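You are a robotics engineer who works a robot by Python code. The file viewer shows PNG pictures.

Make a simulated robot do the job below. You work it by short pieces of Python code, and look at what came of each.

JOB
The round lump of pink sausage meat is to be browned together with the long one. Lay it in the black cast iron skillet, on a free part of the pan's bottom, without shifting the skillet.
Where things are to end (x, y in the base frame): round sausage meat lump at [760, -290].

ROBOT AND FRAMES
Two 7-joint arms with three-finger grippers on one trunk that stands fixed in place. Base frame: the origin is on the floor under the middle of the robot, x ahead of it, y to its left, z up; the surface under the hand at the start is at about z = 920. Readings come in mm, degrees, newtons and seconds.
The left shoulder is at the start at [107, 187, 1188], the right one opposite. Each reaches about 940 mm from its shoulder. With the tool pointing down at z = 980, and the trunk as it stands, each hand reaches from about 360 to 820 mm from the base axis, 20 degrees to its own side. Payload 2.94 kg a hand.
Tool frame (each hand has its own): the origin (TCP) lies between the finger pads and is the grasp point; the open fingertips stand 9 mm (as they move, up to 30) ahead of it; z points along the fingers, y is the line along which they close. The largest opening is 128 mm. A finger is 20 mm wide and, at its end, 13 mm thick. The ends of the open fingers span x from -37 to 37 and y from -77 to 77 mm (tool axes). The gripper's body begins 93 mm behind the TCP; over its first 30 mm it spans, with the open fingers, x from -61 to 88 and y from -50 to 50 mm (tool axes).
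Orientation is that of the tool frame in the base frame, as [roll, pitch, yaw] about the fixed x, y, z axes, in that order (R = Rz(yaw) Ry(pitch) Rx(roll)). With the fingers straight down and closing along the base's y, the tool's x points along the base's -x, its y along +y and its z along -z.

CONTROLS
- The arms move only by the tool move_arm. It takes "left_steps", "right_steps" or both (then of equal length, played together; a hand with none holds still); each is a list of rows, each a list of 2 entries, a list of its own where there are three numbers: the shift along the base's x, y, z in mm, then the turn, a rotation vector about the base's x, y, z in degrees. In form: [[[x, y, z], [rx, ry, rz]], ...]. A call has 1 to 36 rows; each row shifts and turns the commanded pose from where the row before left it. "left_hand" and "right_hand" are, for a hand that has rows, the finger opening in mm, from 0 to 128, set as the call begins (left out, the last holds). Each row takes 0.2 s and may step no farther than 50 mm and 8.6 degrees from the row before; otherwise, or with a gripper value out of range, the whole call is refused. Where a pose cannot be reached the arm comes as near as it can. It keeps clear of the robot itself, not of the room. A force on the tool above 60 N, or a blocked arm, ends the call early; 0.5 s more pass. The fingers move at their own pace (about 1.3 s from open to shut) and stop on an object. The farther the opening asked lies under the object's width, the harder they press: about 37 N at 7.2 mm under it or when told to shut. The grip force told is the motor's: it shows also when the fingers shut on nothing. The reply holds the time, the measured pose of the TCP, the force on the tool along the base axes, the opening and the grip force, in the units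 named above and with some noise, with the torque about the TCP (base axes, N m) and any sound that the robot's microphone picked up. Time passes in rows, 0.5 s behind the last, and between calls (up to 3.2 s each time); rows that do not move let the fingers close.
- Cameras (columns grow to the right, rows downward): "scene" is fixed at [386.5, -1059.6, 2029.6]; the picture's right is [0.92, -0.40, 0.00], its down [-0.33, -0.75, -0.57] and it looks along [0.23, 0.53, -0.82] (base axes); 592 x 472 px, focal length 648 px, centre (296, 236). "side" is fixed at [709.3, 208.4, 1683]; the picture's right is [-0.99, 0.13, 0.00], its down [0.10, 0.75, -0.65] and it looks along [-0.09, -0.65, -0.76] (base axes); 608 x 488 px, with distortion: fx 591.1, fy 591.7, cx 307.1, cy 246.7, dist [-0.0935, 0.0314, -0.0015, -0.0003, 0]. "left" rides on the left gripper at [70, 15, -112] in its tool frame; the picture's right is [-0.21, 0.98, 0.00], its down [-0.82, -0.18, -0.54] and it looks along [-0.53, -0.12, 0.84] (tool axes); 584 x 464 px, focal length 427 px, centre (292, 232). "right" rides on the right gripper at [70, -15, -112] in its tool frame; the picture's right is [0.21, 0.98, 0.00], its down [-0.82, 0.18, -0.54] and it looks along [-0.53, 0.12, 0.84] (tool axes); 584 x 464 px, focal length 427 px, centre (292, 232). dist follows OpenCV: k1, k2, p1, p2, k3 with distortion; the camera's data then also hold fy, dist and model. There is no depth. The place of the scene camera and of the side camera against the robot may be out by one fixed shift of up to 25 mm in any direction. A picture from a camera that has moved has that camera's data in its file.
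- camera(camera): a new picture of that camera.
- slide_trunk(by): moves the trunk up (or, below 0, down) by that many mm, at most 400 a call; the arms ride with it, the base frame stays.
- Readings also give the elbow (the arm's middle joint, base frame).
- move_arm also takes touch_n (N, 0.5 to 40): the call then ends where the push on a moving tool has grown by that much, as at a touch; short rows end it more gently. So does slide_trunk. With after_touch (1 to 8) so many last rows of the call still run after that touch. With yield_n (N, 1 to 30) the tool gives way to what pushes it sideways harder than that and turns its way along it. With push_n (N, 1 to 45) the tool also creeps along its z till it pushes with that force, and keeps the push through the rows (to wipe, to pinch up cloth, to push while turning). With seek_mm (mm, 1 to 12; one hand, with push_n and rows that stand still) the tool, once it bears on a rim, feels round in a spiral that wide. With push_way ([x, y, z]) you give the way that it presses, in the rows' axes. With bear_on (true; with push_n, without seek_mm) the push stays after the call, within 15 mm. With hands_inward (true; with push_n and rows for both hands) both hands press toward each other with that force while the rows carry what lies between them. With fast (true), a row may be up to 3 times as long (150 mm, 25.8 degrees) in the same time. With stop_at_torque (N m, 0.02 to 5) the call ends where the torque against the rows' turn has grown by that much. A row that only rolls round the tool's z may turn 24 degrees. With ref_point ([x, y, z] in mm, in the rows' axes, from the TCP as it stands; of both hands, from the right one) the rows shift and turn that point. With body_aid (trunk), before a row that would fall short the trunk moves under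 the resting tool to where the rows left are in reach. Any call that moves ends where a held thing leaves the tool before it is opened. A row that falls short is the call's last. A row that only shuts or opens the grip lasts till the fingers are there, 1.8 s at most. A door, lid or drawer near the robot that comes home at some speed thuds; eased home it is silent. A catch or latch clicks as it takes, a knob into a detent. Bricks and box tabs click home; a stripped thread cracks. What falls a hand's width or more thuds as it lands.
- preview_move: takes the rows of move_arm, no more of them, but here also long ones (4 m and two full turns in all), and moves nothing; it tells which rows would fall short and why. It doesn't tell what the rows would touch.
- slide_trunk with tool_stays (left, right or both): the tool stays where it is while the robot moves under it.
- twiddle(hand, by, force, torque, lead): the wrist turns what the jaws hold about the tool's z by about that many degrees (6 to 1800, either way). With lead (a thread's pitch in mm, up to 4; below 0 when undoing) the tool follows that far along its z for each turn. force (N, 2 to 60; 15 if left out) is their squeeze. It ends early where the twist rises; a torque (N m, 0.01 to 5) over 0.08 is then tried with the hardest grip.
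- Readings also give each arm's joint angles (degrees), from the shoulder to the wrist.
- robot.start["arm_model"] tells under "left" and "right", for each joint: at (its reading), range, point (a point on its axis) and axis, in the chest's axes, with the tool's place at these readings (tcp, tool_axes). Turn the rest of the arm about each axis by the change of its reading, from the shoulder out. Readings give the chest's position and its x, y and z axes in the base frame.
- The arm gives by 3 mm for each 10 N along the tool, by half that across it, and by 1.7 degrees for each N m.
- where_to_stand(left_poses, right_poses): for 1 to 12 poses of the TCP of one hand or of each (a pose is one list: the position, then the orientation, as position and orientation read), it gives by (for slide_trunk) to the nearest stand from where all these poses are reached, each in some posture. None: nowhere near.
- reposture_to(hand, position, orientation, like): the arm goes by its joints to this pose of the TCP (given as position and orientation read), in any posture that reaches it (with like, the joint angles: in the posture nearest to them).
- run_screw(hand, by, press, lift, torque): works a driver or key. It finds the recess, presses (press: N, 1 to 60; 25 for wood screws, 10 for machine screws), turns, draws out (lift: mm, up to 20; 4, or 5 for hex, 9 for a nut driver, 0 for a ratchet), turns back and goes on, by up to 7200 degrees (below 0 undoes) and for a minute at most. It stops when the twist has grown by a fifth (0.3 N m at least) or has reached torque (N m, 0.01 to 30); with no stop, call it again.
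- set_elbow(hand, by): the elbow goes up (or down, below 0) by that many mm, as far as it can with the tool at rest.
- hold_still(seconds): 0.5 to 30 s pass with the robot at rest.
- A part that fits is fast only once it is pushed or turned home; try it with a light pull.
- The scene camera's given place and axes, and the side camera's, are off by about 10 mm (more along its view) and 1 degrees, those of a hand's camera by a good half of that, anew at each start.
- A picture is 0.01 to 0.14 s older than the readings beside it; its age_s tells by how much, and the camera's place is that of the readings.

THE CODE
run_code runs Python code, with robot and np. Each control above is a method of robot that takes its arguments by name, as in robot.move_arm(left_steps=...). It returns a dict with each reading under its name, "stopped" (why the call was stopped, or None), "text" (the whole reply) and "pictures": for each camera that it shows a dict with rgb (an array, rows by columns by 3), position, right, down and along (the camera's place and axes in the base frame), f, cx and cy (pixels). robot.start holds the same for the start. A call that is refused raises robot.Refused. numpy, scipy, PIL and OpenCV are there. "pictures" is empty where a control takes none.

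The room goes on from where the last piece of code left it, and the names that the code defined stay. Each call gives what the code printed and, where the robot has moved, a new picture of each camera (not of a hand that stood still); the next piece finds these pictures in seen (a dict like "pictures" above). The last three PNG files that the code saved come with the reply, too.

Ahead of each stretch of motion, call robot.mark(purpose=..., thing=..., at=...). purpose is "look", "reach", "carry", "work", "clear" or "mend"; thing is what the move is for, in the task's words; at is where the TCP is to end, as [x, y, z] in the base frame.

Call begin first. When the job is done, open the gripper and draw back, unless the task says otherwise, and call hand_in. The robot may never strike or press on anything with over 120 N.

Request:
begin()

```text
The code runs in /workdir/runs/start0.
time_s: 0.0
left_position: [485.3, -58.6, 1255.4]
left_orientation: [179.9, 0.0, -179.9]
left_ft_force: [-0.9, -0.8, -0.6]
left_moment: [-0.04, 0.0, 0.0]
left_grip_width: 128.1
left_finger_force: 0.1
left_joint angles: [140.4, 43.8, -58.7, 88.8, -64.9, 114.0, -94.4]
left_elbow: [430.6, 238.9, 1345.1]
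right_position: [442.7, -461.6, 1206.4]
right_orientation: [-180.0, 0.0, 180.0]
right_ft_force: [-0.3, -0.2, -0.1]
right_moment: [-0.02, 0.01, 0.02]
right_grip_width: 127.9
right_finger_force: 0.0
right_joint angles: [57.2, 129.0, -15.9, 94.9, 125.7, -99.2, 10.0]
right_elbow: [113.6, -494.7, 1370.7]
trunk travel left (down, up): [-381.0, 166.0]
chest position: [60.0, 0.6, 1172.0]
chest axes: [[0.8643, 0.0, -0.503], [0.0, 1.0, 0.0], [0.503, 0.0, 0.8643]]
at 0 s; pictures: scene, right, left, side
```

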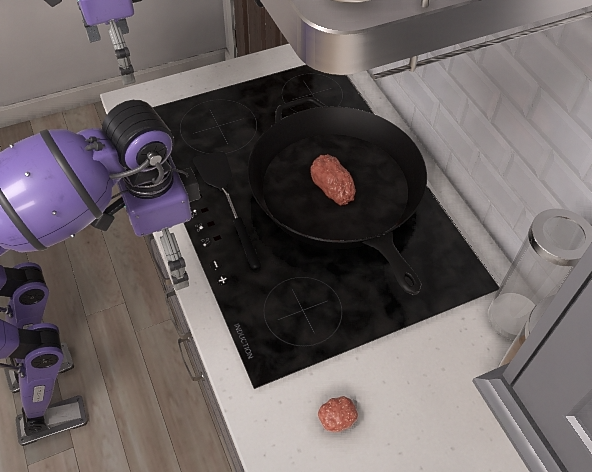

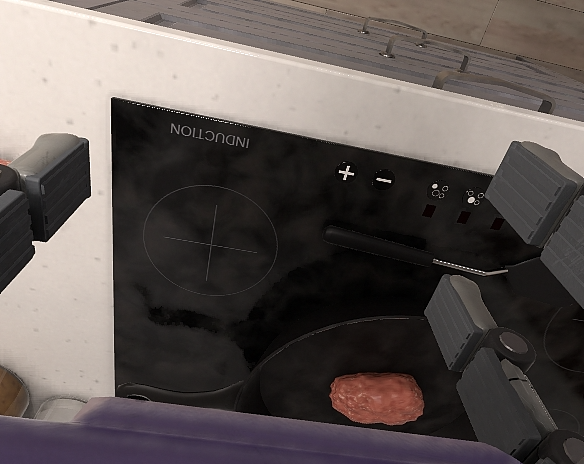

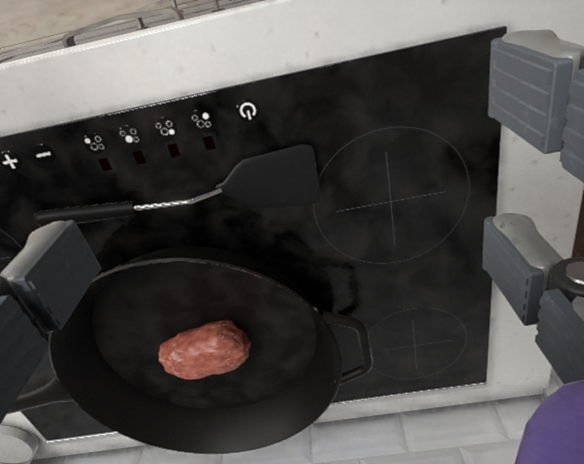

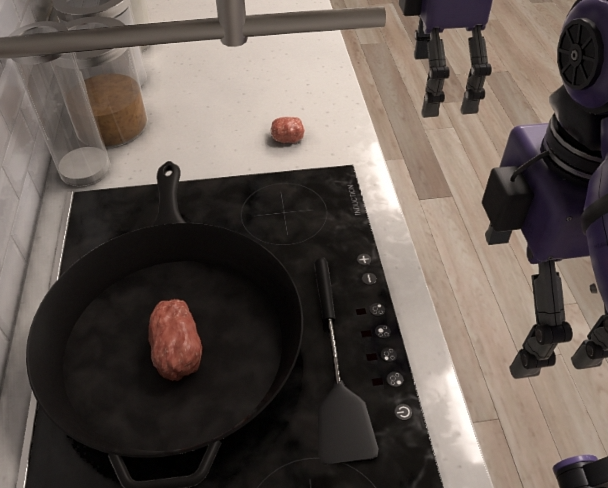

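```python
from PIL import Image
import cv2
S=robot.start
print(S.keys())
P=S['pictures']
for k,v in P.items():
    print(k,{a:b for a,b in v.items() if a!='rgb'})
    Image.fromarray(v['rgb']).resize((v['rgb'].shape[1]*2,v['rgb'].shape[0]*2),Image.LANCZOS).save(f'{k}0.png')
print(S['arm_model'])
```

```text
dict_keys(['stopped', 'text', 'time_s', 'left_position', 'left_orientation', 'left_ft_force', 'left_moment', 'left_grip_width', 'left_finger_force', 'left_joint angles', 'left_elbow', 'right_position', 'right_orientation', 'right_ft_force', 'right_moment', 'right_grip_width', 'right_finger_force', 'right_joint angles', 'right_elbow', 'trunk travel left (down, up)', 'chest position', 'chest axes', 'pictures', 'arm_model'])
scene {'position': array([  386.5, -1059.6,  2029.6]), 'right': array([ 0.9179, -0.3968,  0.    ]), 'down': array([-0.325 , -0.7518, -0.5737]), 'along': array([ 0.2277,  0.5266, -0.819 ]), 'f': 648.4, 'cx': 296.0, 'cy': 236.0, 'age_s': 0.033}
right {'position': array([ 374.8, -475.9, 1320.4]), 'right': array([-2.141e-01,  9.769e-01,  6.000e-04]), 'down': array([0.8216, 0.1798, 0.541 ]), 'along': array([ 0.5283,  0.1163, -0.8411]), 'f': 427.0, 'cx': 292.0, 'cy': 232.0, 'age_s': 0.02}
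left {'position': array([ 414.6,  -41.6, 1368.1]), 'right': array([ 2.141e-01,  9.768e-01, -8.000e-04]), 'down': array([ 0.8224, -0.1798,  0.5398]), 'along': array([ 0.5271, -0.1162, -0.8418]), 'f': 427.0, 'cx': 292.0, 'cy': 232.0, 'age_s': 0.025}
side {'position': array([ 709.3,  208.4, 1683. ]), 'right': array([-0.9914,  0.1306,  0.    ]), 'down': array([ 0.0991,  0.7524, -0.6512]), 'along': array([-0.0851, -0.6457, -0.7589]), 'f': 591.1, 'cx': 307.1, 'cy': 246.7, 'fy': 591.7, 'dist': array([-0.0935,  0.0314, -0.0015, -0.0003,  0.    ]), 'model': 'radial', 'age_s': 0.026}
{'left': {'at': [140.36, 43.76, -58.73, 88.77, -64.92, 114.04, -94.4], 'range': [[-66.0, 170.0], [-23.0, 147.0], [-147.0, 147.0], [2.0, 144.0], [-164.0, 164.0], [-115.0, 115.0], [-172.0, 172.0]], 'point': [[20.0, 125.6, 0.0], [33.8, 187.3, 36.5], [96.1, 211.7, 122.7], [236.6, 240.1, 335.7], [239.1, 149.9, 401.9], [206.3, -58.1, 490.7], [234.0, -58.1, 443.2]], 'axis': [[0.0, -0.9553, -0.2955], [-0.7701, -0.1885, 0.6095], [-0.5706, -0.2237, -0.7902], [0.8063, -0.3353, -0.4873], [0.1436, 0.9102, -0.3886], [0.8615, 0.0783, 0.5016], [-0.5032, 0.0007, 0.8642]], 'slides': [False, False, False, False, False, False, False], 'tcp': [326.1, -58.3, 285.1], 'tool_axes': [[-0.8642, -0.0015, -0.5032], [-0.0009, 1.0, -0.0014], [0.5032, -0.0007, -0.8642]]}, 'right': {'at': [57.16, 128.99, -15.92, 94.92, 125.72, -99.22, 10.01], 'range': [[-66.0, 170.0], [-23.0, 147.0], [-147.0, 147.0], [2.0, 144.0], [-164.0, 164.0], [-115.0, 115.0], [-172.0, 172.0]], 'point': [[20.0, -125.6, 0.0], [38.1, -195.7, 9.4], [4.1, -286.0, 60.4], [-52.4, -493.8, 200.3], [21.5, -500.8, 284.1], [195.0, -461.7, 427.5], [222.7, -461.7, 379.9]], 'axis': [[0.0, -0.9553, 0.2955], [-0.5423, -0.2483, -0.8027], [-0.312, -0.8275, 0.4668], [-0.6014, 0.5523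, 0.5772], [0.7596, 0.1713, 0.6275], [0.15, -0.9848, 0.0873], [0.503, 0.0, -0.8643]], 'slides': [False, False, False, False, False, False, False], 'tcp': [314.7, -461.7, 221.8], 'tool_axes': [[-0.8643, 0.0002, -0.503], [0.0002, 1.0, 0.0001], [0.503, 0.0, -0.8643]]}}
at 0 s; pictures: right0.png, left0.png, side0.png
```

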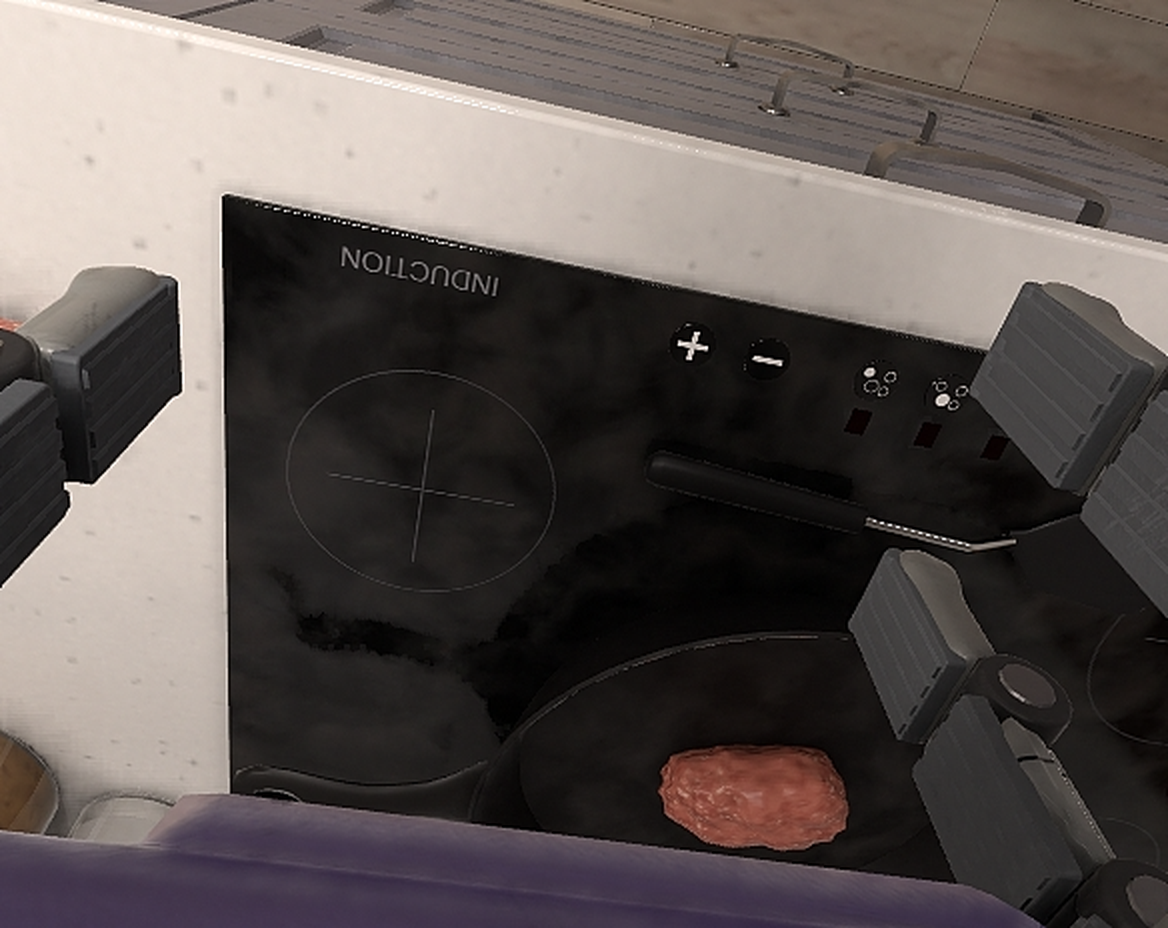

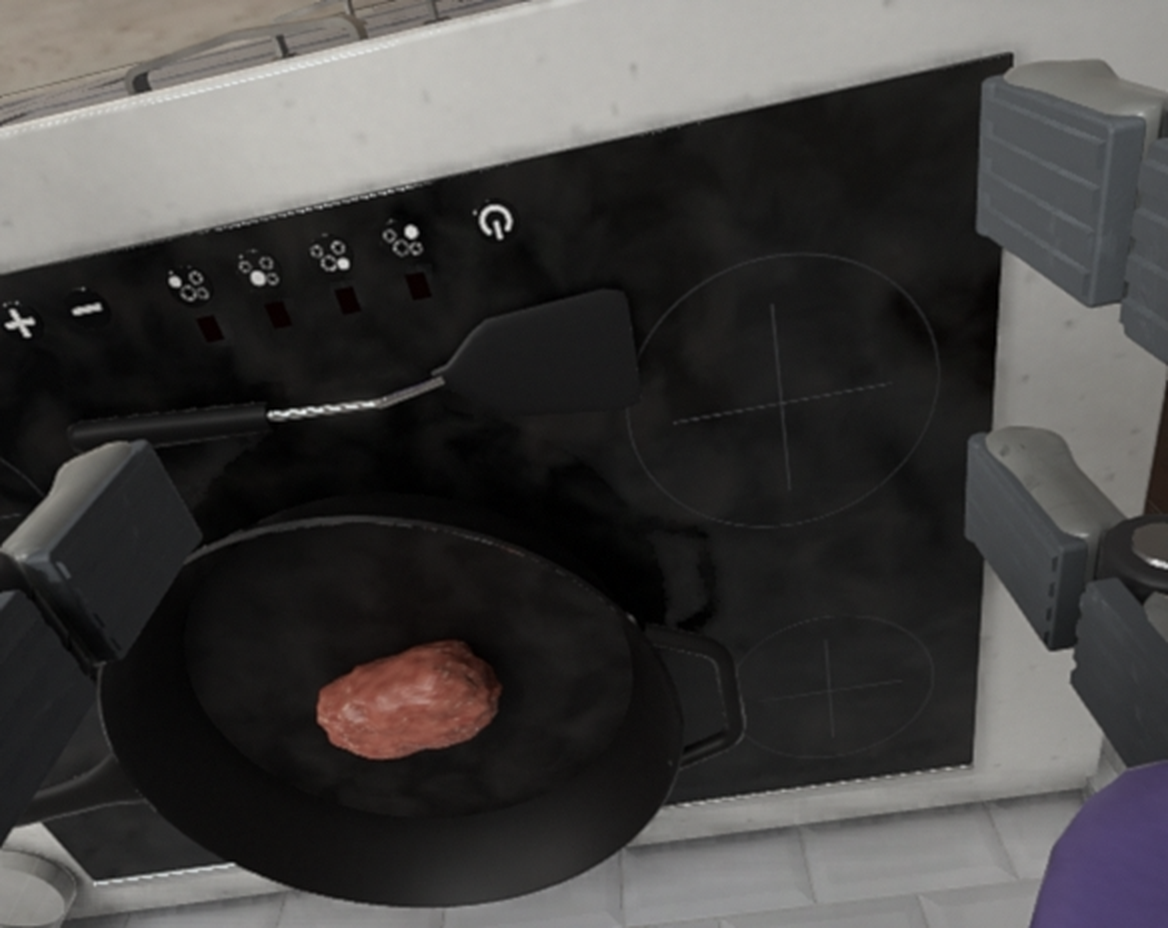

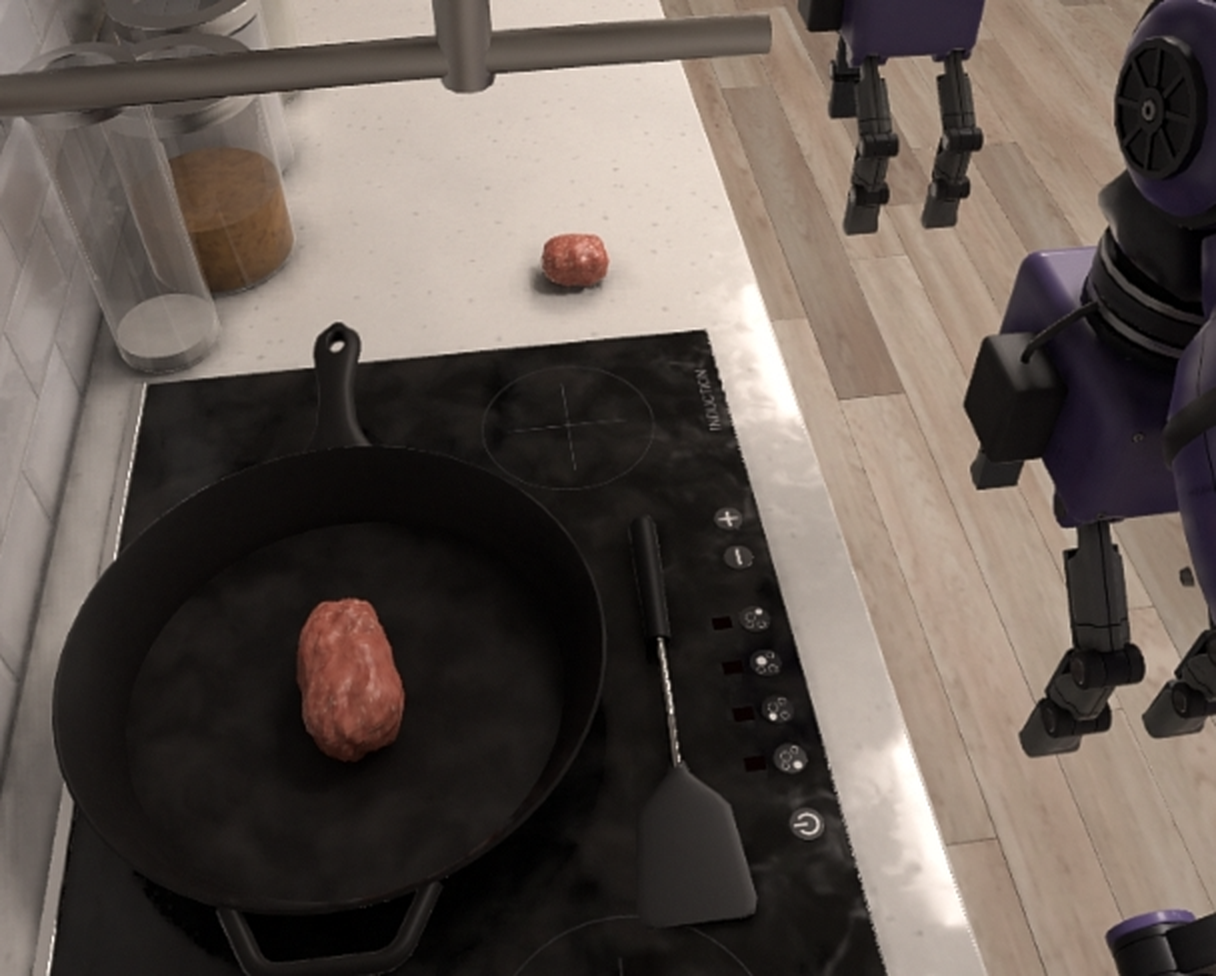

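View /workdir/runs/start0/scene0.png

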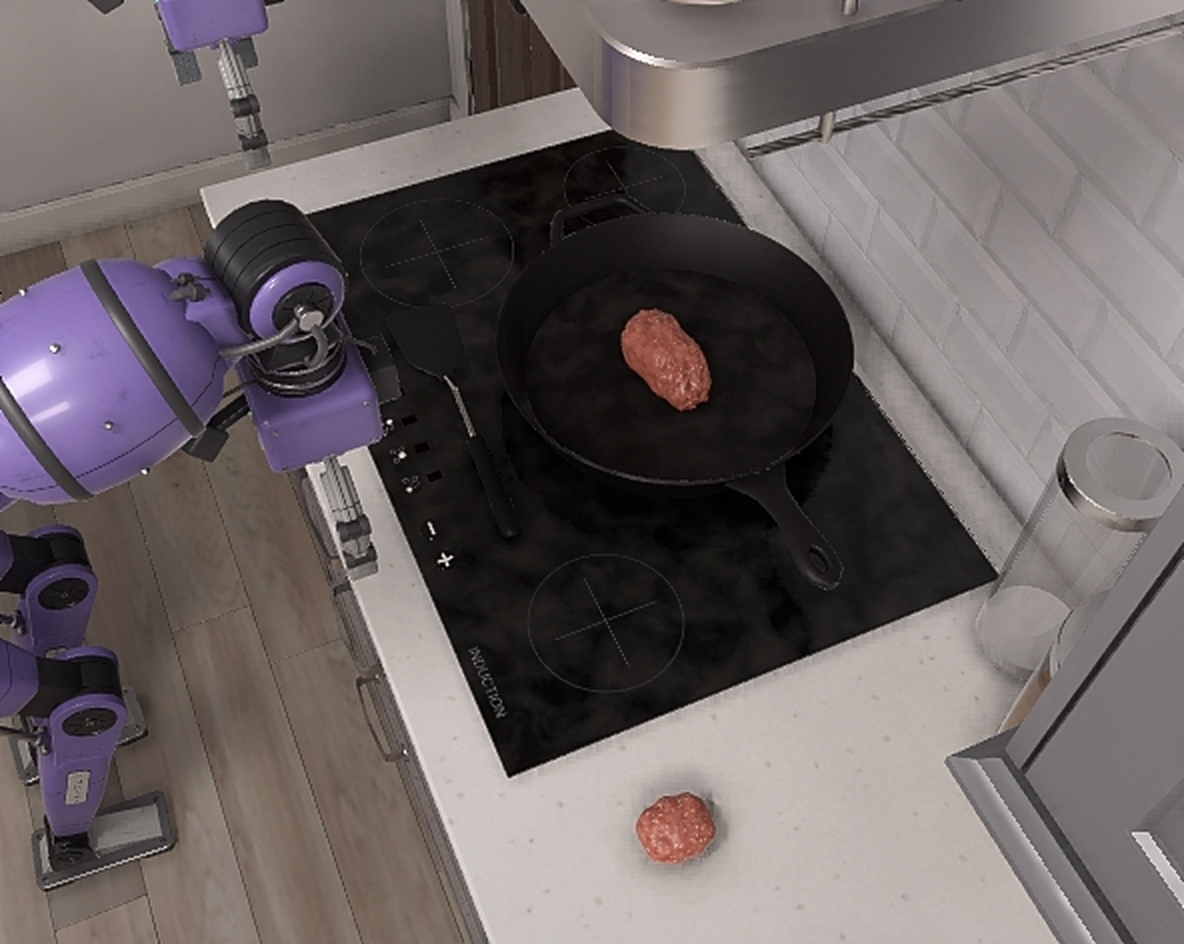

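```python
def ray(c,u,v):
    if 'dist' in c:
        K=np.array([[c['f'],0,c['cx']],[0,c['fy'],c['cy']],[0,0,1]])
        x,y=cv2.undistortPoints(np.array([[[u,v]]],float),K,np.array(c['dist'])).ravel()
    else:
        x,y=(u-c['cx'])/c['f'],(v-c['cy'])/c['f']
    d=c['right']*x+c['down']*y+c['along']
    return np.array(c['position'],float),d/np.linalg.norm(d)
def onz(c,u,v,z):
    o,d=ray(c,u,v); return o+d*(z-o[2])/d[2]
def tri(obs):
    A=np.zeros((3,3));b=np.zeros(3);rs=[]
    for c,u,v in obs:
        o,d=ray(c,u,v);M=np.eye(3)-np.outer(d,d);A+=M;b+=M@o;rs.append((o,M))
    p=np.linalg.solve(A,b)
    return p.round(1),[round(float(np.linalg.norm(M@(p-o))),1) for o,M in rs]
def proj(c,p):
    q=np.array(p,float)-c['position'];x=q@c['right']/(q@c['along']);y=q@c['down']/(q@c['along'])
    if 'dist' in c:
        k1,k2,p1,p2,k3=c['dist'];r=x*x+y*y;f=1+k1*r+k2*r*r+k3*r**3
        x,y=x*f+2*p1*x*y+p2*(r+2*x*x),y*f+p1*(r+2*y*y)+2*p2*x*y
        return np.array([c['f']*x+c['cx'],c['fy']*y+c['cy']])
    return np.array([c['f']*x+c['cx'],c['f']*y+c['cy']])
F={
'plus':dict(scene=(445,560),right=(692,346),left=(19,322),side=(728,518)),
'minus':dict(scene=(431,528),right=(767,360),left=(87,309),side=(738,557)),
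'cornerFR':dict(scene=(509,777),right=(223,195),side=(706,330)),
'crossFR':dict(scene=(606,621),right=(423,490),side=(568,425)),
'crossFL':dict(scene=(437,251),left=(782,403)),
'crossBL':dict(scene=(624,187),left=(829,690)),
'cornerBR':dict(scene=(998,577),side=(146,383),left=(94,884)),
'power':dict(left=(495,220),side=(807,824)),
'long':dict(scene=(666,359),right=(754,797),left=(409,700),side=(351,679)),
'round':dict(scene=(676,828),side=(575,260)),
'hole':dict(scene=(819,560),side=(337,344)),
}
for n,o in F.items():
    print(n,tri([(P[k],u/2,v/2) for k,(u,v) in o.items()]))
    for k,(u,v) in o.items(): print('    ',k,onz(P[k],u/2,v/2,925).round(1))
```

```text
plus (array([ 530.5, -388.7,  931.6]), [14.3, 8.8, 3.0, 6.1])
     scene [ 517.3 -389.4  925. ]
     right [ 542.2 -383.1  925. ]
     left [ 533.  -390.2  925. ]
     side [ 534.1 -397.5  925. ]
minus (array([ 530.6, -348.5,  931.3]), [14.4, 7.9, 3.7, 5.6])
     scene [ 517.  -348.2  925. ]
     right [ 541.5 -343.5  925. ]
     left [ 534.1 -349.2  925. ]
     side [ 533.9 -356.3  925. ]
cornerFR (array([ 506.5, -620.8,  927.3]), [13.8, 11.2, 6.5])
     scene [ 493.6 -625.2  925. ]
     right [ 515.5 -614.   925. ]
     side [ 509.9 -629.8  925. ]
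crossFR (array([ 648.1, -511.7,  930.8]), [13.5, 8.7, 7.5])
     scene [ 636.5 -515.4  925. ]
     right [ 659.4 -505.8  925. ]
     side [ 654.6 -521.3  925. ]
crossFL (array([658.9,  15.1, 934.2]), [10.0, 10.0])
     scene [652.   15.8 925. ]
     left [675.3  20.4 925. ]
crossBL (array([901.1,  25.6, 936.6]), [8.1, 8.1])
     scene [899.5  27.6 925. ]
     left [925.5  32.2 925. ]
cornerBR (array([1026. , -621.5,  927.6]), [14.9, 11.5, 4.3])
     scene [1010.3 -623.7  925. ]
     side [1039.6 -627.6  925. ]
     left [1036.9 -630.3  925. ]
power (array([ 533.3, -116.2,  934.4]), [2.3, 2.3])
     left [ 534.6 -115.7  925. ]
     side [ 532.  -122.5  925. ]
long (array([ 831. , -259.1,  957.9]), [13.9, 4.6, 3.6, 6.8])
     scene [ 829.5 -241.6  925. ]
     right [ 880.7 -236.9  925. ]
     left [ 869.2 -275.8  925. ]
     side [ 843.7 -280.6  925. ]
round (array([ 616.3, -731.9,  938.8]), [8.7, 8.7])
     scene [ 610.4 -726.5  925. ]
     side [ 623.  -752.6  925. ]
hole (array([ 837.9, -570.3,  996.5]), [9.6, 9.6])
     scene [ 858.1 -536.7  925. ]
     side [ 861.9 -656.9  925. ]
at 0 s; pictures: none, as the robot has not moved
```

```python
from scipy.optimize import least_squares
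from scipy.spatial.transform import Rotation as Rot
def avg(cam,n=6):
    ims=[robot.camera(camera=cam)['pictures'][cam] for _ in range(n)]
    c=dict(ims[0]);c['rgb']=np.mean([i['rgb'].astype(float) for i in ims],0).astype(np.uint8);return c
def crop(c,u,v,r,s,name,g=1.0):
    im=c['rgb'].astype(float)/255;im=(im**g*255).astype(np.uint8)
    I=Image.fromarray(im).crop((u-r,v-r,u+r,v+r)).resize((2*r*s,2*r*s),Image.BICUBIC)
    if name: I.save(name)
    return I
a=crop(P['scene'],338,414,35,8,None);b=crop(P['side'],287,130,35,8,None)
I=Image.new('RGB',(1120,560));I.paste(a,(0,0));I.paste(b,(560,0));I.save('a.png')
crop(P['scene'],338,185,110,5,'b.png',0.5)
crop(P['side'],165,335,150,4,'c.png',0.5)
for pose in ([616,-732,945,180,0,180],[616,-732,945,180,0,135],[760,-290,955,180,0,180]):
    print(pose,robot.where_to_stand(right_poses=[pose])['text'])
```

```text
[616, -732, 945, 180, 0, 180] by: None
[616, -732, 945, 180, 0, 135] by: None
[760, -290, 955, 180, 0, 180] by: None
at 0 s; pictures: scene, side, a.png, b.png, c.png
```

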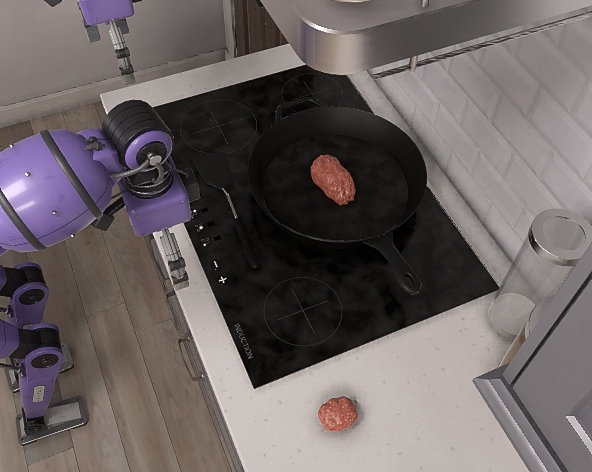

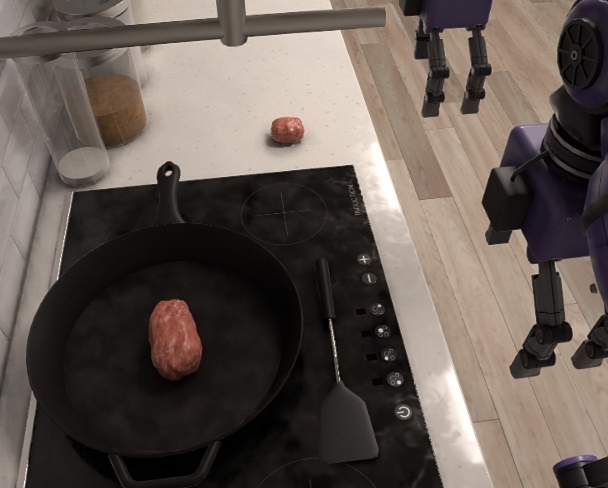

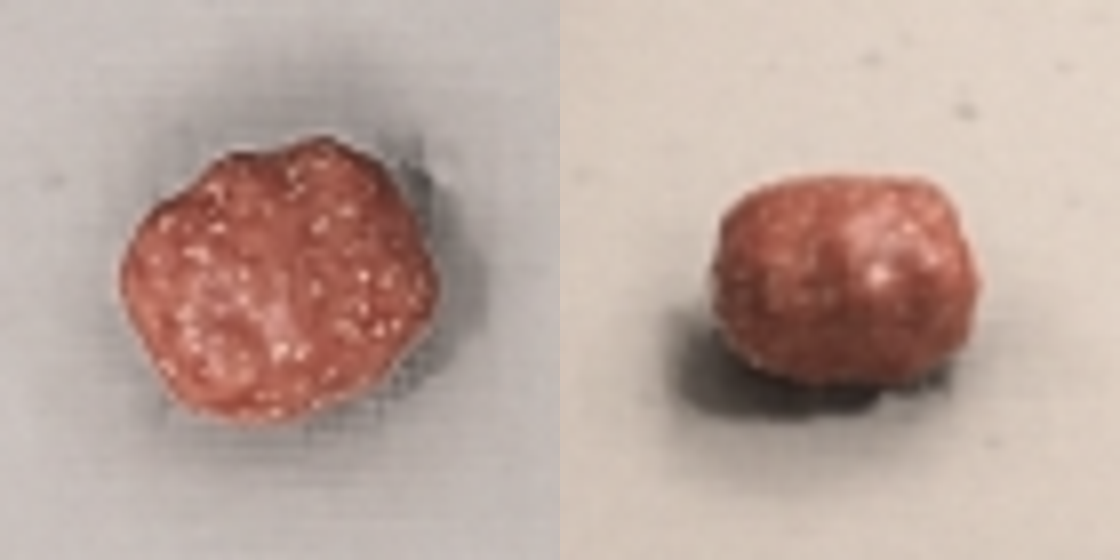

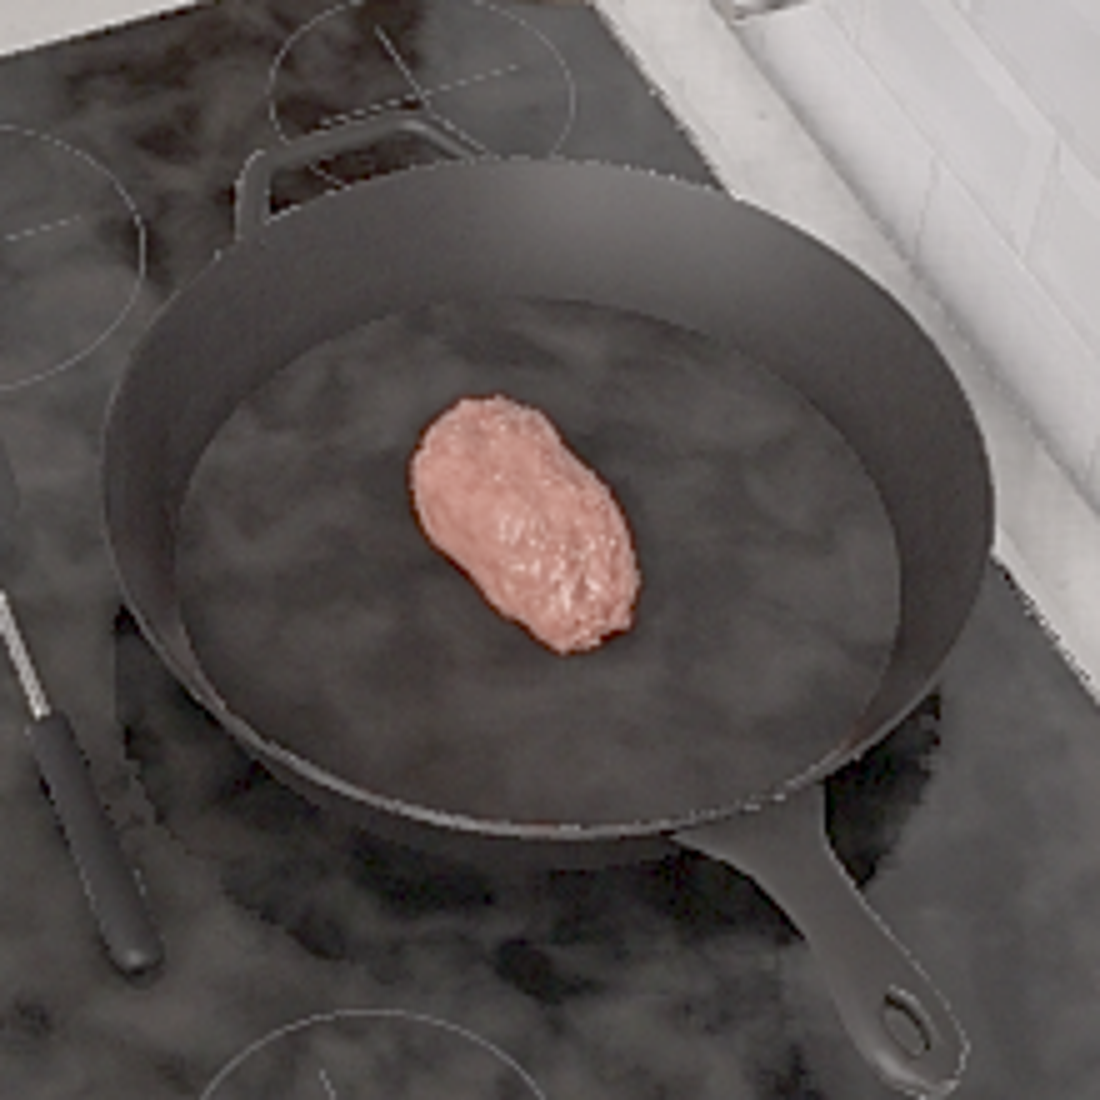

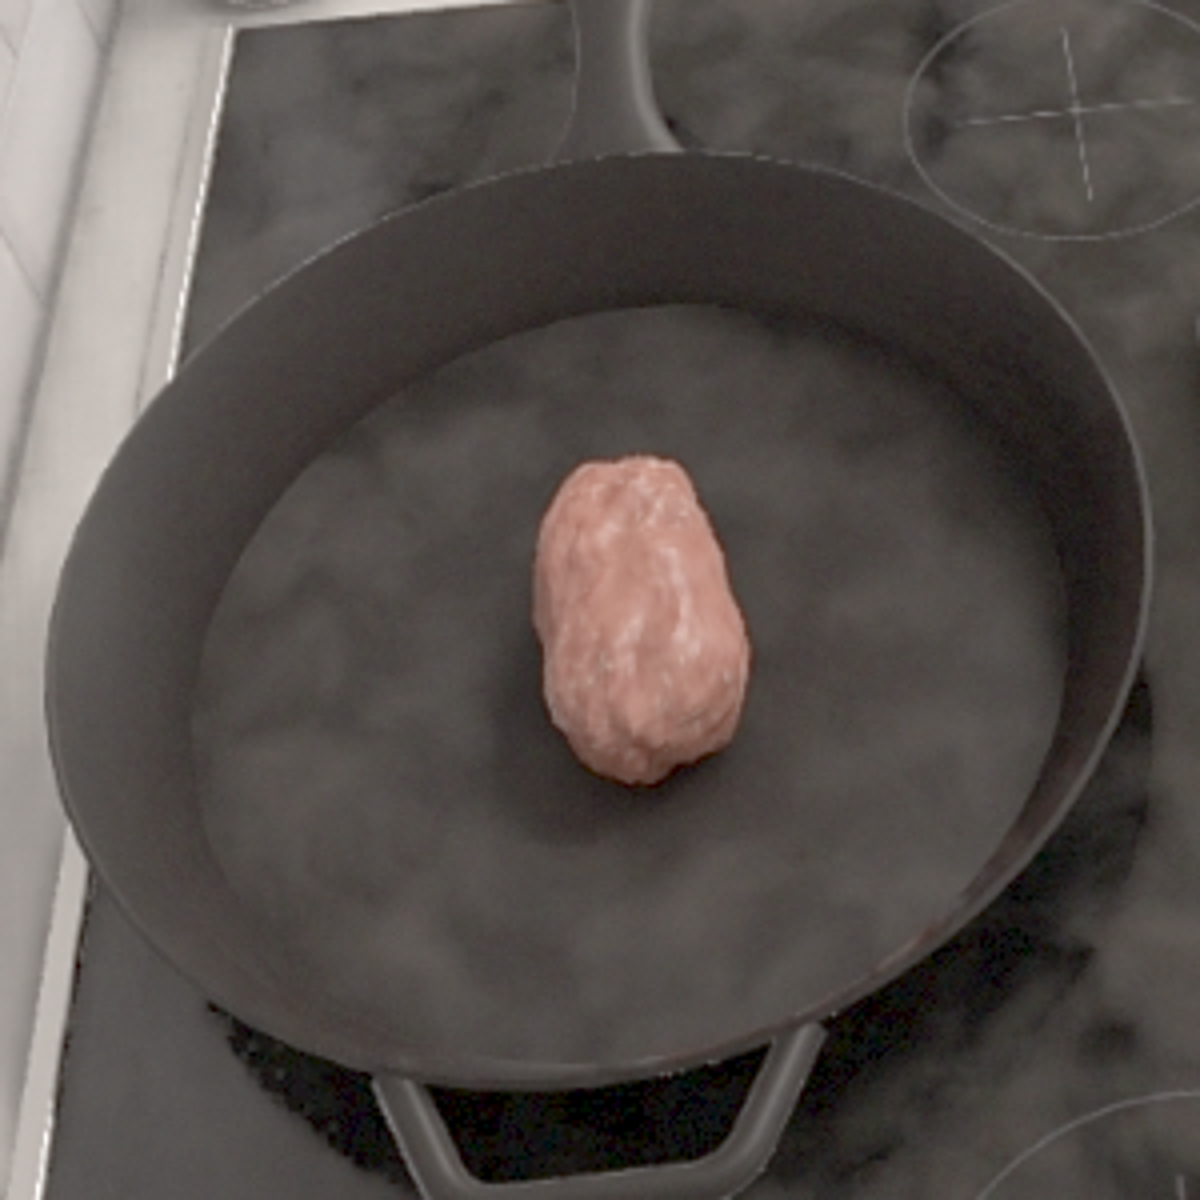

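```python
F.update({
'b1':dict(scene=(409,489),right=(869,372),left=(175,282),side=(759,611)),
'b2':dict(scene=(402,455),right=(942,400),left=(258,278),side=(761,661)),
'b3':dict(left=(343,264),side=(773,716)),
'b4':dict(left=(411,232),side=(797,765)),
'd1':dict(scene=(434,476),right=(857,421),left=(209,328),side=(722,623)),
'd2':dict(scene=(421,448),right=(926,435),left=(278,315),side=(732,667)),
'd3':dict(scene=(409,420),right=(993,447),left=(347,300),side=(743,714)),
'spat':dict(scene=(471,434),right=(866,521),left=(269,416),side=(660,638)),
})
flat=['plus','minus','cornerFR','crossFR','crossFL','crossBL','cornerBR','power','b1','b2','b3','b4','d1','d2','d3']
names=list(F);cams=['scene','side','left','right']
def adj(c,d):
    c=dict(c);R=Rot.from_rotvec(np.radians(d[3:6])).as_matrix()
    c['position']=c['position']+d[:3]
    for k in('right','down','along'):c[k]=R@c[k]
    return c
x0=np.concatenate([np.zeros(24),[925]]+[tri([(P[k],u/2,v/2) for k,(u,v) in F[n].items()])[0] for n in names])
def res(x):
    C={k:adj(P[k],x[6*i:6*i+6]) for i,k in enumerate(cams)};r=[]
    for i,k in enumerate(cams):
        s=(13,0.7) if i<2 else (3.5,0.4)
        r+=list(x[6*i:6*i+3]/s[0])+list(x[6*i+3:6*i+6]/s[1])
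    r.append((x[24]-924)/5)
    for j,n in enumerate(names):
        p=x[25+3*j:28+3*j]
        for k,(u,v) in F[n].items(): r+=list((proj(C[k],p)-[u/2,v/2])/(2 if n in('long','round') else .6))
        if n in flat:r.append((p[2]-x[24])/.5)
    return np.array(r)
so=least_squares(res,x0,loss='soft_l1');x=so.x
print(so.cost,x[:24].reshape(4,6).round(1),x[24])
C={k:adj(P[k],x[6*i:6*i+6]) for i,k in enumerate(cams)}
for j,n in enumerate(names):print(n,x[25+3*j:28+3*j].round(1))
# pan circles
sc=lambda L:[(228+u/5,75+v/5) for u,v in L];sd=lambda L:[(15+u/4,185+v/4) for u,v in L]
rim={'scene':sc([(103,500),(150,325),(300,203),(520,157),(740,200),(920,330),(995,520),(940,680),(780,797),(560,833),(350,795),(180,680)]),
'side':sd([(46,680),(100,475),(260,297),(480,180),(700,152),(930,205),(1080,350),(1150,550),(1085,790),(900,965),(600,1088),(300,1050),(120,900)]),
'left':[(u/2,v/2) for u,v in[(350,518),(520,550),(640,625),(682,730),(620,848),(430,907),(235,862),(100,700)]],
'right':[(u/2,v/2) for u,v in[(800,634),(650,656),(530,720)]]}
bot={'scene':sc([(176,560),(230,415),(390,310),(520,297),(700,335),(850,450),(900,590),(860,730)]),
'side':sd([(192,720),(240,560),(400,395),(600,312),(720,303),(1065,640),(1020,820)])}
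def fitc(D,z0,r0):
    f=lambda q:[np.linalg.norm(onz(C[k],u,v,q[2])[:2]-q[:2])-q[3] for k in D for u,v in D[k]]
    s=least_squares(f,[835,-260,z0,r0]);return s.x.round(1),np.abs(s.fun).max().round(1)
print('rim',fitc(rim,1000,170));print('bottom',fitc(bot,935,140))
def mask(c):
    im=c['rgb'].astype(float);return ((im[...,0]>1.35*im[...,1])&(im[...,0]>1.35*im[...,2])&(im[...,0]>55)&(im[...,2]>0.65*im[...,1])).astype(np.uint8)
def cont(c,u,v):
    m=cv2.morphologyEx(mask(c),cv2.MORPH_CLOSE,np.ones((3,3),np.uint8));cs,_=cv2.findContours(m,cv2.RETR_EXTERNAL,cv2.CHAIN_APPROX_NONE)
    return max(cs,key=lambda k:cv2.pointPolygonTest(k,(float(u),float(v)),True))[:,0]+.5
for n in('round','long'):
    p=x[25+3*names.index(n):][:3]
    for k,(u,v) in F[n].items():
        q=np.array([onz(C[k],a,b,p[2]) for a,b in cont(P[k],u/2,v/2)]);print(n,k,q.min(0).round(),q.max(0).round())
```

```text
16.143329989637845 [[-7.9 10.4 -4.3 -0.1 -1.4 -0.3]
 [ 5.5 10.6 -9.8 -0.2 -0.  -0.2]
 [ 2.8  0.4 -2.7  0.4 -0.1  0.6]
 [-2.5 -1.8  5.5  0.2  0.2  0.1]] 924.0517843826796
plus [ 540.  -382.2  924.3]
minus [ 540.  -341.6  924.2]
cornerFR [ 514.3 -616.3  923.8]
crossFR [ 659.3 -506.3  924.1]
crossFL [677.8  26.6 924. ]
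crossBL [928.2  41.5 924. ]
cornerBR [1039.9 -613.4  924.1]
power [ 538.6 -110.4  924. ]
long [ 843.3 -251.   953.3]
round [ 628.8 -721.7  935.9]
hole [ 850.4 -560.5  995.3]
b1 [ 535.2 -287.3  924.3]
b2 [ 542.5 -242.8  924.2]
b3 [ 544.4 -195.7  924.1]
b4 [ 535.6 -154.9  924.1]
d1 [ 564.5 -281.5  923.9]
d2 [ 564.8 -241.2  923.9]
d3 [ 564.5 -201.1  923.7]
spat [ 615.  -261.2  942.9]
rim (array([ 849.7, -254.6,  987.6,  189.8]), np.float64(2.9))
bottom (array([ 849.6, -254.9,  928.6,  160.1]), np.float64(2.9))
round scene [ 596. -750.  936.] [ 662. -693.  936.]
round side [ 596. -763.  936.] [ 659. -678.  936.]
long scene [ 802. -324.  953.] [ 884. -178.  953.]
long right [ 791. -321.  953.] [ 906. -176.  953.]
long left [ 795. -321.  953.] [ 900. -187.  953.]
long side [ 805. -321.  953.] [ 880. -188.  953.]
at 0 s; pictures: none, as the robot has not moved
```

```python
R0=Rot.from_euler('xyz',[180,0,180],degrees=True)
def ori(az,tilt): # fingers lean outward along azimuth az
    return Rot.from_euler('z',az,degrees=True)*Rot.from_euler('y',-tilt,degrees=True)*R0
def pose(p,R): return [float(a) for a in p]+[float(a) for a in R.as_euler('xyz',degrees=True)]
print(ori(-45,20).as_matrix().round(2))
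p0=np.array(S['right_position']);Rs=Rot.from_euler('xyz',S['right_orientation'],degrees=True)
for az in(-45,-30,-15):
  for t in(14,18,22,26,30):
    R=ori(az,t);g=np.array([628,-722,942])
    w=robot.where_to_stand(right_poses=[pose(g,R)])['text']
    pv=robot.preview_move(right_steps=[[(g-p0).tolist(),(R*Rs.inv()).as_rotvec(degrees=True).tolist()]])['text']
    print(az,t,w,'|',pv)
for t in(5,10,15,20):
    print(t,robot.where_to_stand(right_poses=[pose([760,-290,950],ori(0,t))])['text'])
```

```text
[[-0.66  0.71  0.24]
 [ 0.66  0.71 -0.24]
 [-0.34  0.   -0.94]]
-45 14 by: None | every row is in reach
-45 18 by: None | every row is in reach
-45 22 by: 0.0 | every row is in reach
-45 26 by: 0.0 | every row is in reach
-45 30 by: 0.0 | every row is in reach
-30 14 by: None | every row is in reach
-30 18 by: None | every row is in reach
-30 22 by: 0.0 | every row is in reach
-30 26 by: 0.0 | every row is in reach
-30 30 by: 0.0 | every row is in reach
-15 14 by: None | every row is in reach
-15 18 by: None | every row is in reach
-15 22 by: None | every row is in reach
-15 26 by: 0.0 | every row is in reach
-15 30 by: 0.0 | every row is in reach
5 by: 0.0
10 by: 0.0
15 by: 0.0
20 by: 0.0
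at 0 s; pictures: scene, side
```

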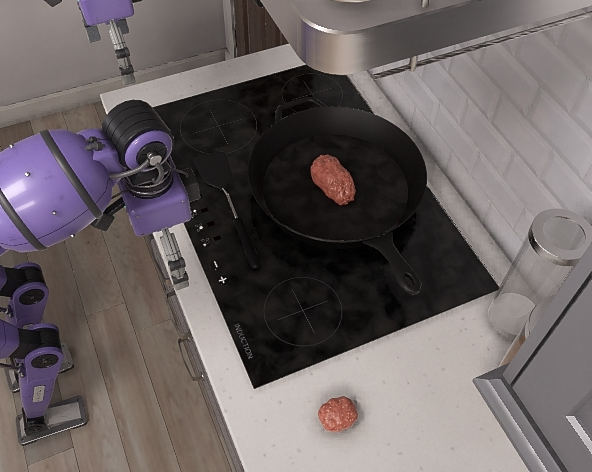

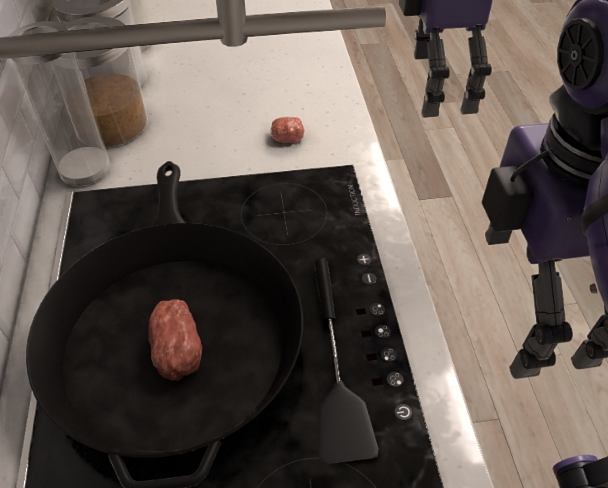

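```python
def prev(poses,p=p0,R=Rs):
    rows=[]
    for q,Q in poses:
        rows.append([(np.array(q,float)-p).tolist(),(Q*R.inv()).as_rotvec(degrees=True).tolist()]);p=np.array(q,float);R=Q
    return robot.preview_move(right_steps=rows)['text']
for az in(-45,-30,-15):
  for t in(6,9,12,15):
    R=ori(az,t);g=np.array([628,-722,935]);z=R.as_matrix()[:,2]
    print(az,t,prev([(g-z*130,R),(g-z*22,R)]))
# own kinematics
M=S['arm_model']['right'];Cp=np.array(S['chest position']);Ca=np.array(S['chest axes'])
def fk(q):
    R=np.eye(3);t=np.zeros(3);pts=[]
    for a,p,q0,qq in zip(M['axis'],M['point'],M['at'],q):
        pts.append(R@np.array(p)+t)
        r=Rot.from_rotvec(np.radians(qq-q0)*np.array(a)).as_matrix();tt=np.array(p)-r@np.array(p)
        t=R@tt+t;R=R@r
    return Cp+(R@np.array(M['tcp'])+t)@Ca,Ca.T@R@np.array(M['tool_axes']).T,Cp+np.array(pts)@Ca
print(fk(M['at']))
def ik(p,R,q0):
    f=lambda q:np.r_[fk(q)[0]-p,5*Rot.from_matrix(fk(q)[1]@R.as_matrix().T).as_rotvec(degrees=True),.02*(q-q0)]
    rg=np.array(M['range']);s=least_squares(f,q0,bounds=(rg[:,0],rg[:,1]));return s.x,np.abs(s.fun[:6]).max()
for az in(-45,-30):
  for t in(10,12,14,16,18):
    R=ori(az,t);q,e=ik(g-R.as_matrix()[:,2]*22,R,np.array(M['at']));print(az,t,q.round(),e.round(1))
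q=np.array([onz(C['scene'],a,b,938) for a,b in cont(P['scene'],338,414)])[:,:2]
for a in range(0,180,15):
    d=q@[np.cos(np.radians(a)),np.sin(np.radians(a))];print(a,round(np.ptp(d),1),end='; ')
```

```text
-45 6 right hand would fall short: row 1, 2 (row 1: the arm is stretched; short by 51.0 mm and 7.0 degrees; no clear posture reaches the last pose from here; it does with the tool turned by [0.0, -30.0, 2.0] degrees about the base axes; with body_aid the robot looks for a place from which the rows are in reach)
-45 9 right hand would fall short: row 1, 2 (row 1: the arm is stretched; short by 26.0 mm and 4.0 degrees; no clear posture reaches the last pose from here; it does with the tool turned by [-11.0, -11.0, 0.0] degrees about the base axes; with body_aid the robot looks for a place from which the rows are in reach)
-45 12 every row is in reach
-45 15 every row is in reach
-30 6 right hand would fall short: row 1, 2 (row 1: the arm is stretched; short by 52.0 mm and 4.0 degrees; no clear posture reaches the last pose from here; it does with the tool turned by [-15.0, -26.0, 0.0] degrees about the base axes; with body_aid the robot looks for a place from which the rows are in reach)
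-30 9 right hand would fall short: row 1, 2 (row 1: the arm is stretched; short by 29.0 mm and 3.0 degrees; no clear posture reaches the last pose from here; it does with the tool turned by [-8.0, -13.0, 0.0] degrees about the base axes; with body_aid the robot looks for a place from which the rows are in reach)
-30 12 every row is in reach
-30 15 every row is in reach
-15 6 right hand would fall short: row 1, 2 (row 1: the arm is stretched; short by 56.0 mm and 2.0 degrees; no clear posture reaches the last pose from here; it does with the tool turned by [-8.0, -29.0, 0.0] degrees about the base axes; with body_aid the robot looks for a place from which the rows are in reach)
-15 9 right hand would fall short: row 1, 2 (row 1: the arm is stretched; short by 36.0 mm and 2.0 degrees; no clear posture reaches the last pose from here; it does with the tool turned by [-13.0, -8.0, -2.0] degrees about the base axes; with body_aid the robot looks for a place from which the rows are in reach)
-15 12 every row is in reach
-15 15 every row is in reach
(array([ 443.56061, -461.1    , 1205.40764]), array([[-1.00002349e+00,  2.23160000e-04,  6.91189328e-18],
       [ 2.00000000e-04,  1.00000000e+00,  0.00000000e+00],
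       [ 6.91189328e-18, -1.41700000e-05, -1.00002349e+00]]), array([[  77.286  , -125.     , 1161.94   ],
       [  97.65803, -195.1    , 1160.96012],
       [  93.92483, -285.4    , 1222.14142],
       [ 115.46158, -493.2    , 1371.47649],
       [ 221.48475, -500.2    , 1406.73313],
       [ 443.571  , -461.1    , 1443.40325],
       [ 443.56931, -461.1    , 1388.32947]]))
-45 10 [ 93.  78. -49.  22.  80. -84.  11.] 0.1
-45 12 [ 87.  82. -45.  32.  80. -82.  16.] 0.0
-45 14 [ 82.  84. -42.  38.  80. -81.  20.] 0.0
-45 16 [ 78.  86. -40.  43.  80. -78.  23.] 0.0
-45 18 [ 74.  88. -38.  48.  80. -76.  26.] 0.0
-30 10 [ 93.  78. -49.  19.  82. -83.  -7.] 0.1
-30 12 [ 86.  82. -44.  30.  83. -82.  -1.] 0.0
-30 14 [ 81.  85. -41.  37.  84. -80.   2.] 0.0
-30 16 [ 76.  87. -38.  42.  85. -77.   5.] 0.0
-30 18 [ 72.  89. -36.  46.  86. -75.   7.] 0.0
0 65.8; 15 67.0; 30 68.3; 45 66.3; 60 64.2; 75 59.8; 90 57.2; 105 58.3; 120 61.4; 135 65.1; 150 67.4; 165 67.4;
at 0 s; pictures: scene, side
```

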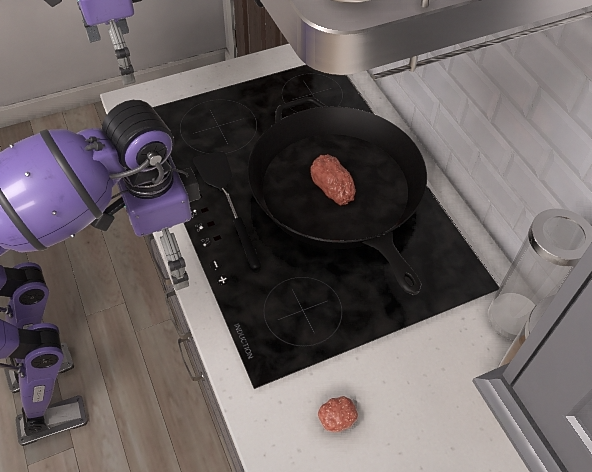

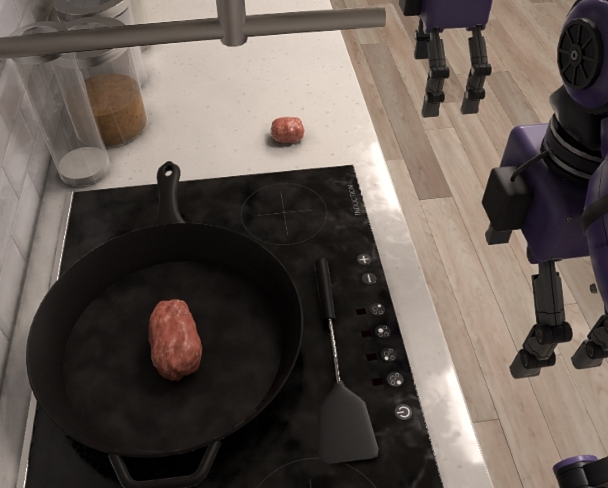

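```python
from scipy.spatial.transform import Slerp
from math import comb
cur={'p':p0.copy(),'R':Rs}
def path(ctrl,R1,n,r0=0.,r1=1.):
    pts=np.array([cur['p']]+[np.array(c,float) for c in ctrl]);k=len(pts)-1
    u=np.linspace(0,1,400);B=sum(comb(k,i)*(u**i*(1-u)**(k-i))[:,None]*pts[i] for i in range(k+1))
    L=np.r_[0,np.cumsum(np.linalg.norm(np.diff(B,axis=0),axis=1))];L/=L[-1]
    t=np.linspace(0,1,n+1);s=t*t*(3-2*t)
    Q=np.array([np.interp(s,L,B[:,i]) for i in range(3)]).T
    RR=Slerp([0,1],Rot.concatenate([cur['R'],R1]))(np.clip((s-r0)/(r1-r0),0,1))
    rows=[[(Q[i+1]-Q[i]).tolist(),(RR[i+1]*RR[i].inv()).as_rotvec(degrees=True).tolist()] for i in range(n)]
    return rows,Q
Rg=ori(-20,13);zg=Rg.as_matrix()[:,2]
pre=np.array([628,-722,935])-zg*105
rows,Q=path([pre-zg*110,pre],Rg,14)
print(max(np.linalg.norm(r[0]) for r in rows));pv=robot.preview_move(right_steps=rows)['text'];print(pv)
if 'every row' in pv:
    robot.mark(purpose='reach',thing='round sausage meat lump',at=pre.round().tolist())
    r=robot.move_arm(right_steps=rows,right_hand=96);print(r['text']);cur.update(p=pre,R=Rg)
print(pre)
```

```text
38.4182828466418
every row is in reach
time_s: 4.1
left_position: [485.4, -58.6, 1255.4]
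left_orientation: [179.9, 0.0, -179.9]
left_ft_force: [0.7, 0.4, -0.1]
left_moment: [-0.01, 0.03, 0.01]
left_grip_width: 128.1
left_finger_force: 0.1
left_joint angles: [140.4, 43.8, -58.7, 88.8, -64.9, 114.1, -94.4]
left_elbow: [430.6, 238.9, 1345.1]
right_position: [604.8, -714.7, 1036.4]
right_orientation: [179.8, 12.8, 160.0]
right_ft_force: [0.7, -0.6, 0.0]
right_moment: [0.0, 0.04, -0.01]
right_grip_width: 96.0
right_finger_force: 0.1
right_joint angles: [84.0, 86.1, -26.7, 36.9, 74.1, -92.6, -9.5]
right_elbow: [287.0, -508.5, 1192.3]
right joints allow a turn about the tool's z of: [180.0, -160.0]
trunk travel left (down, up): [-381.0, 166.0]
chest position: [60.0, 0.6, 1171.9]
chest axes: [[0.8642, 0.0, -0.5031], [0.0, 1.0, 0.0], [0.5031, 0.0, 0.8642]]
[ 605.80459119 -713.92153186 1037.3088568 ]
at 4 s; pictures: scene, right, side
```

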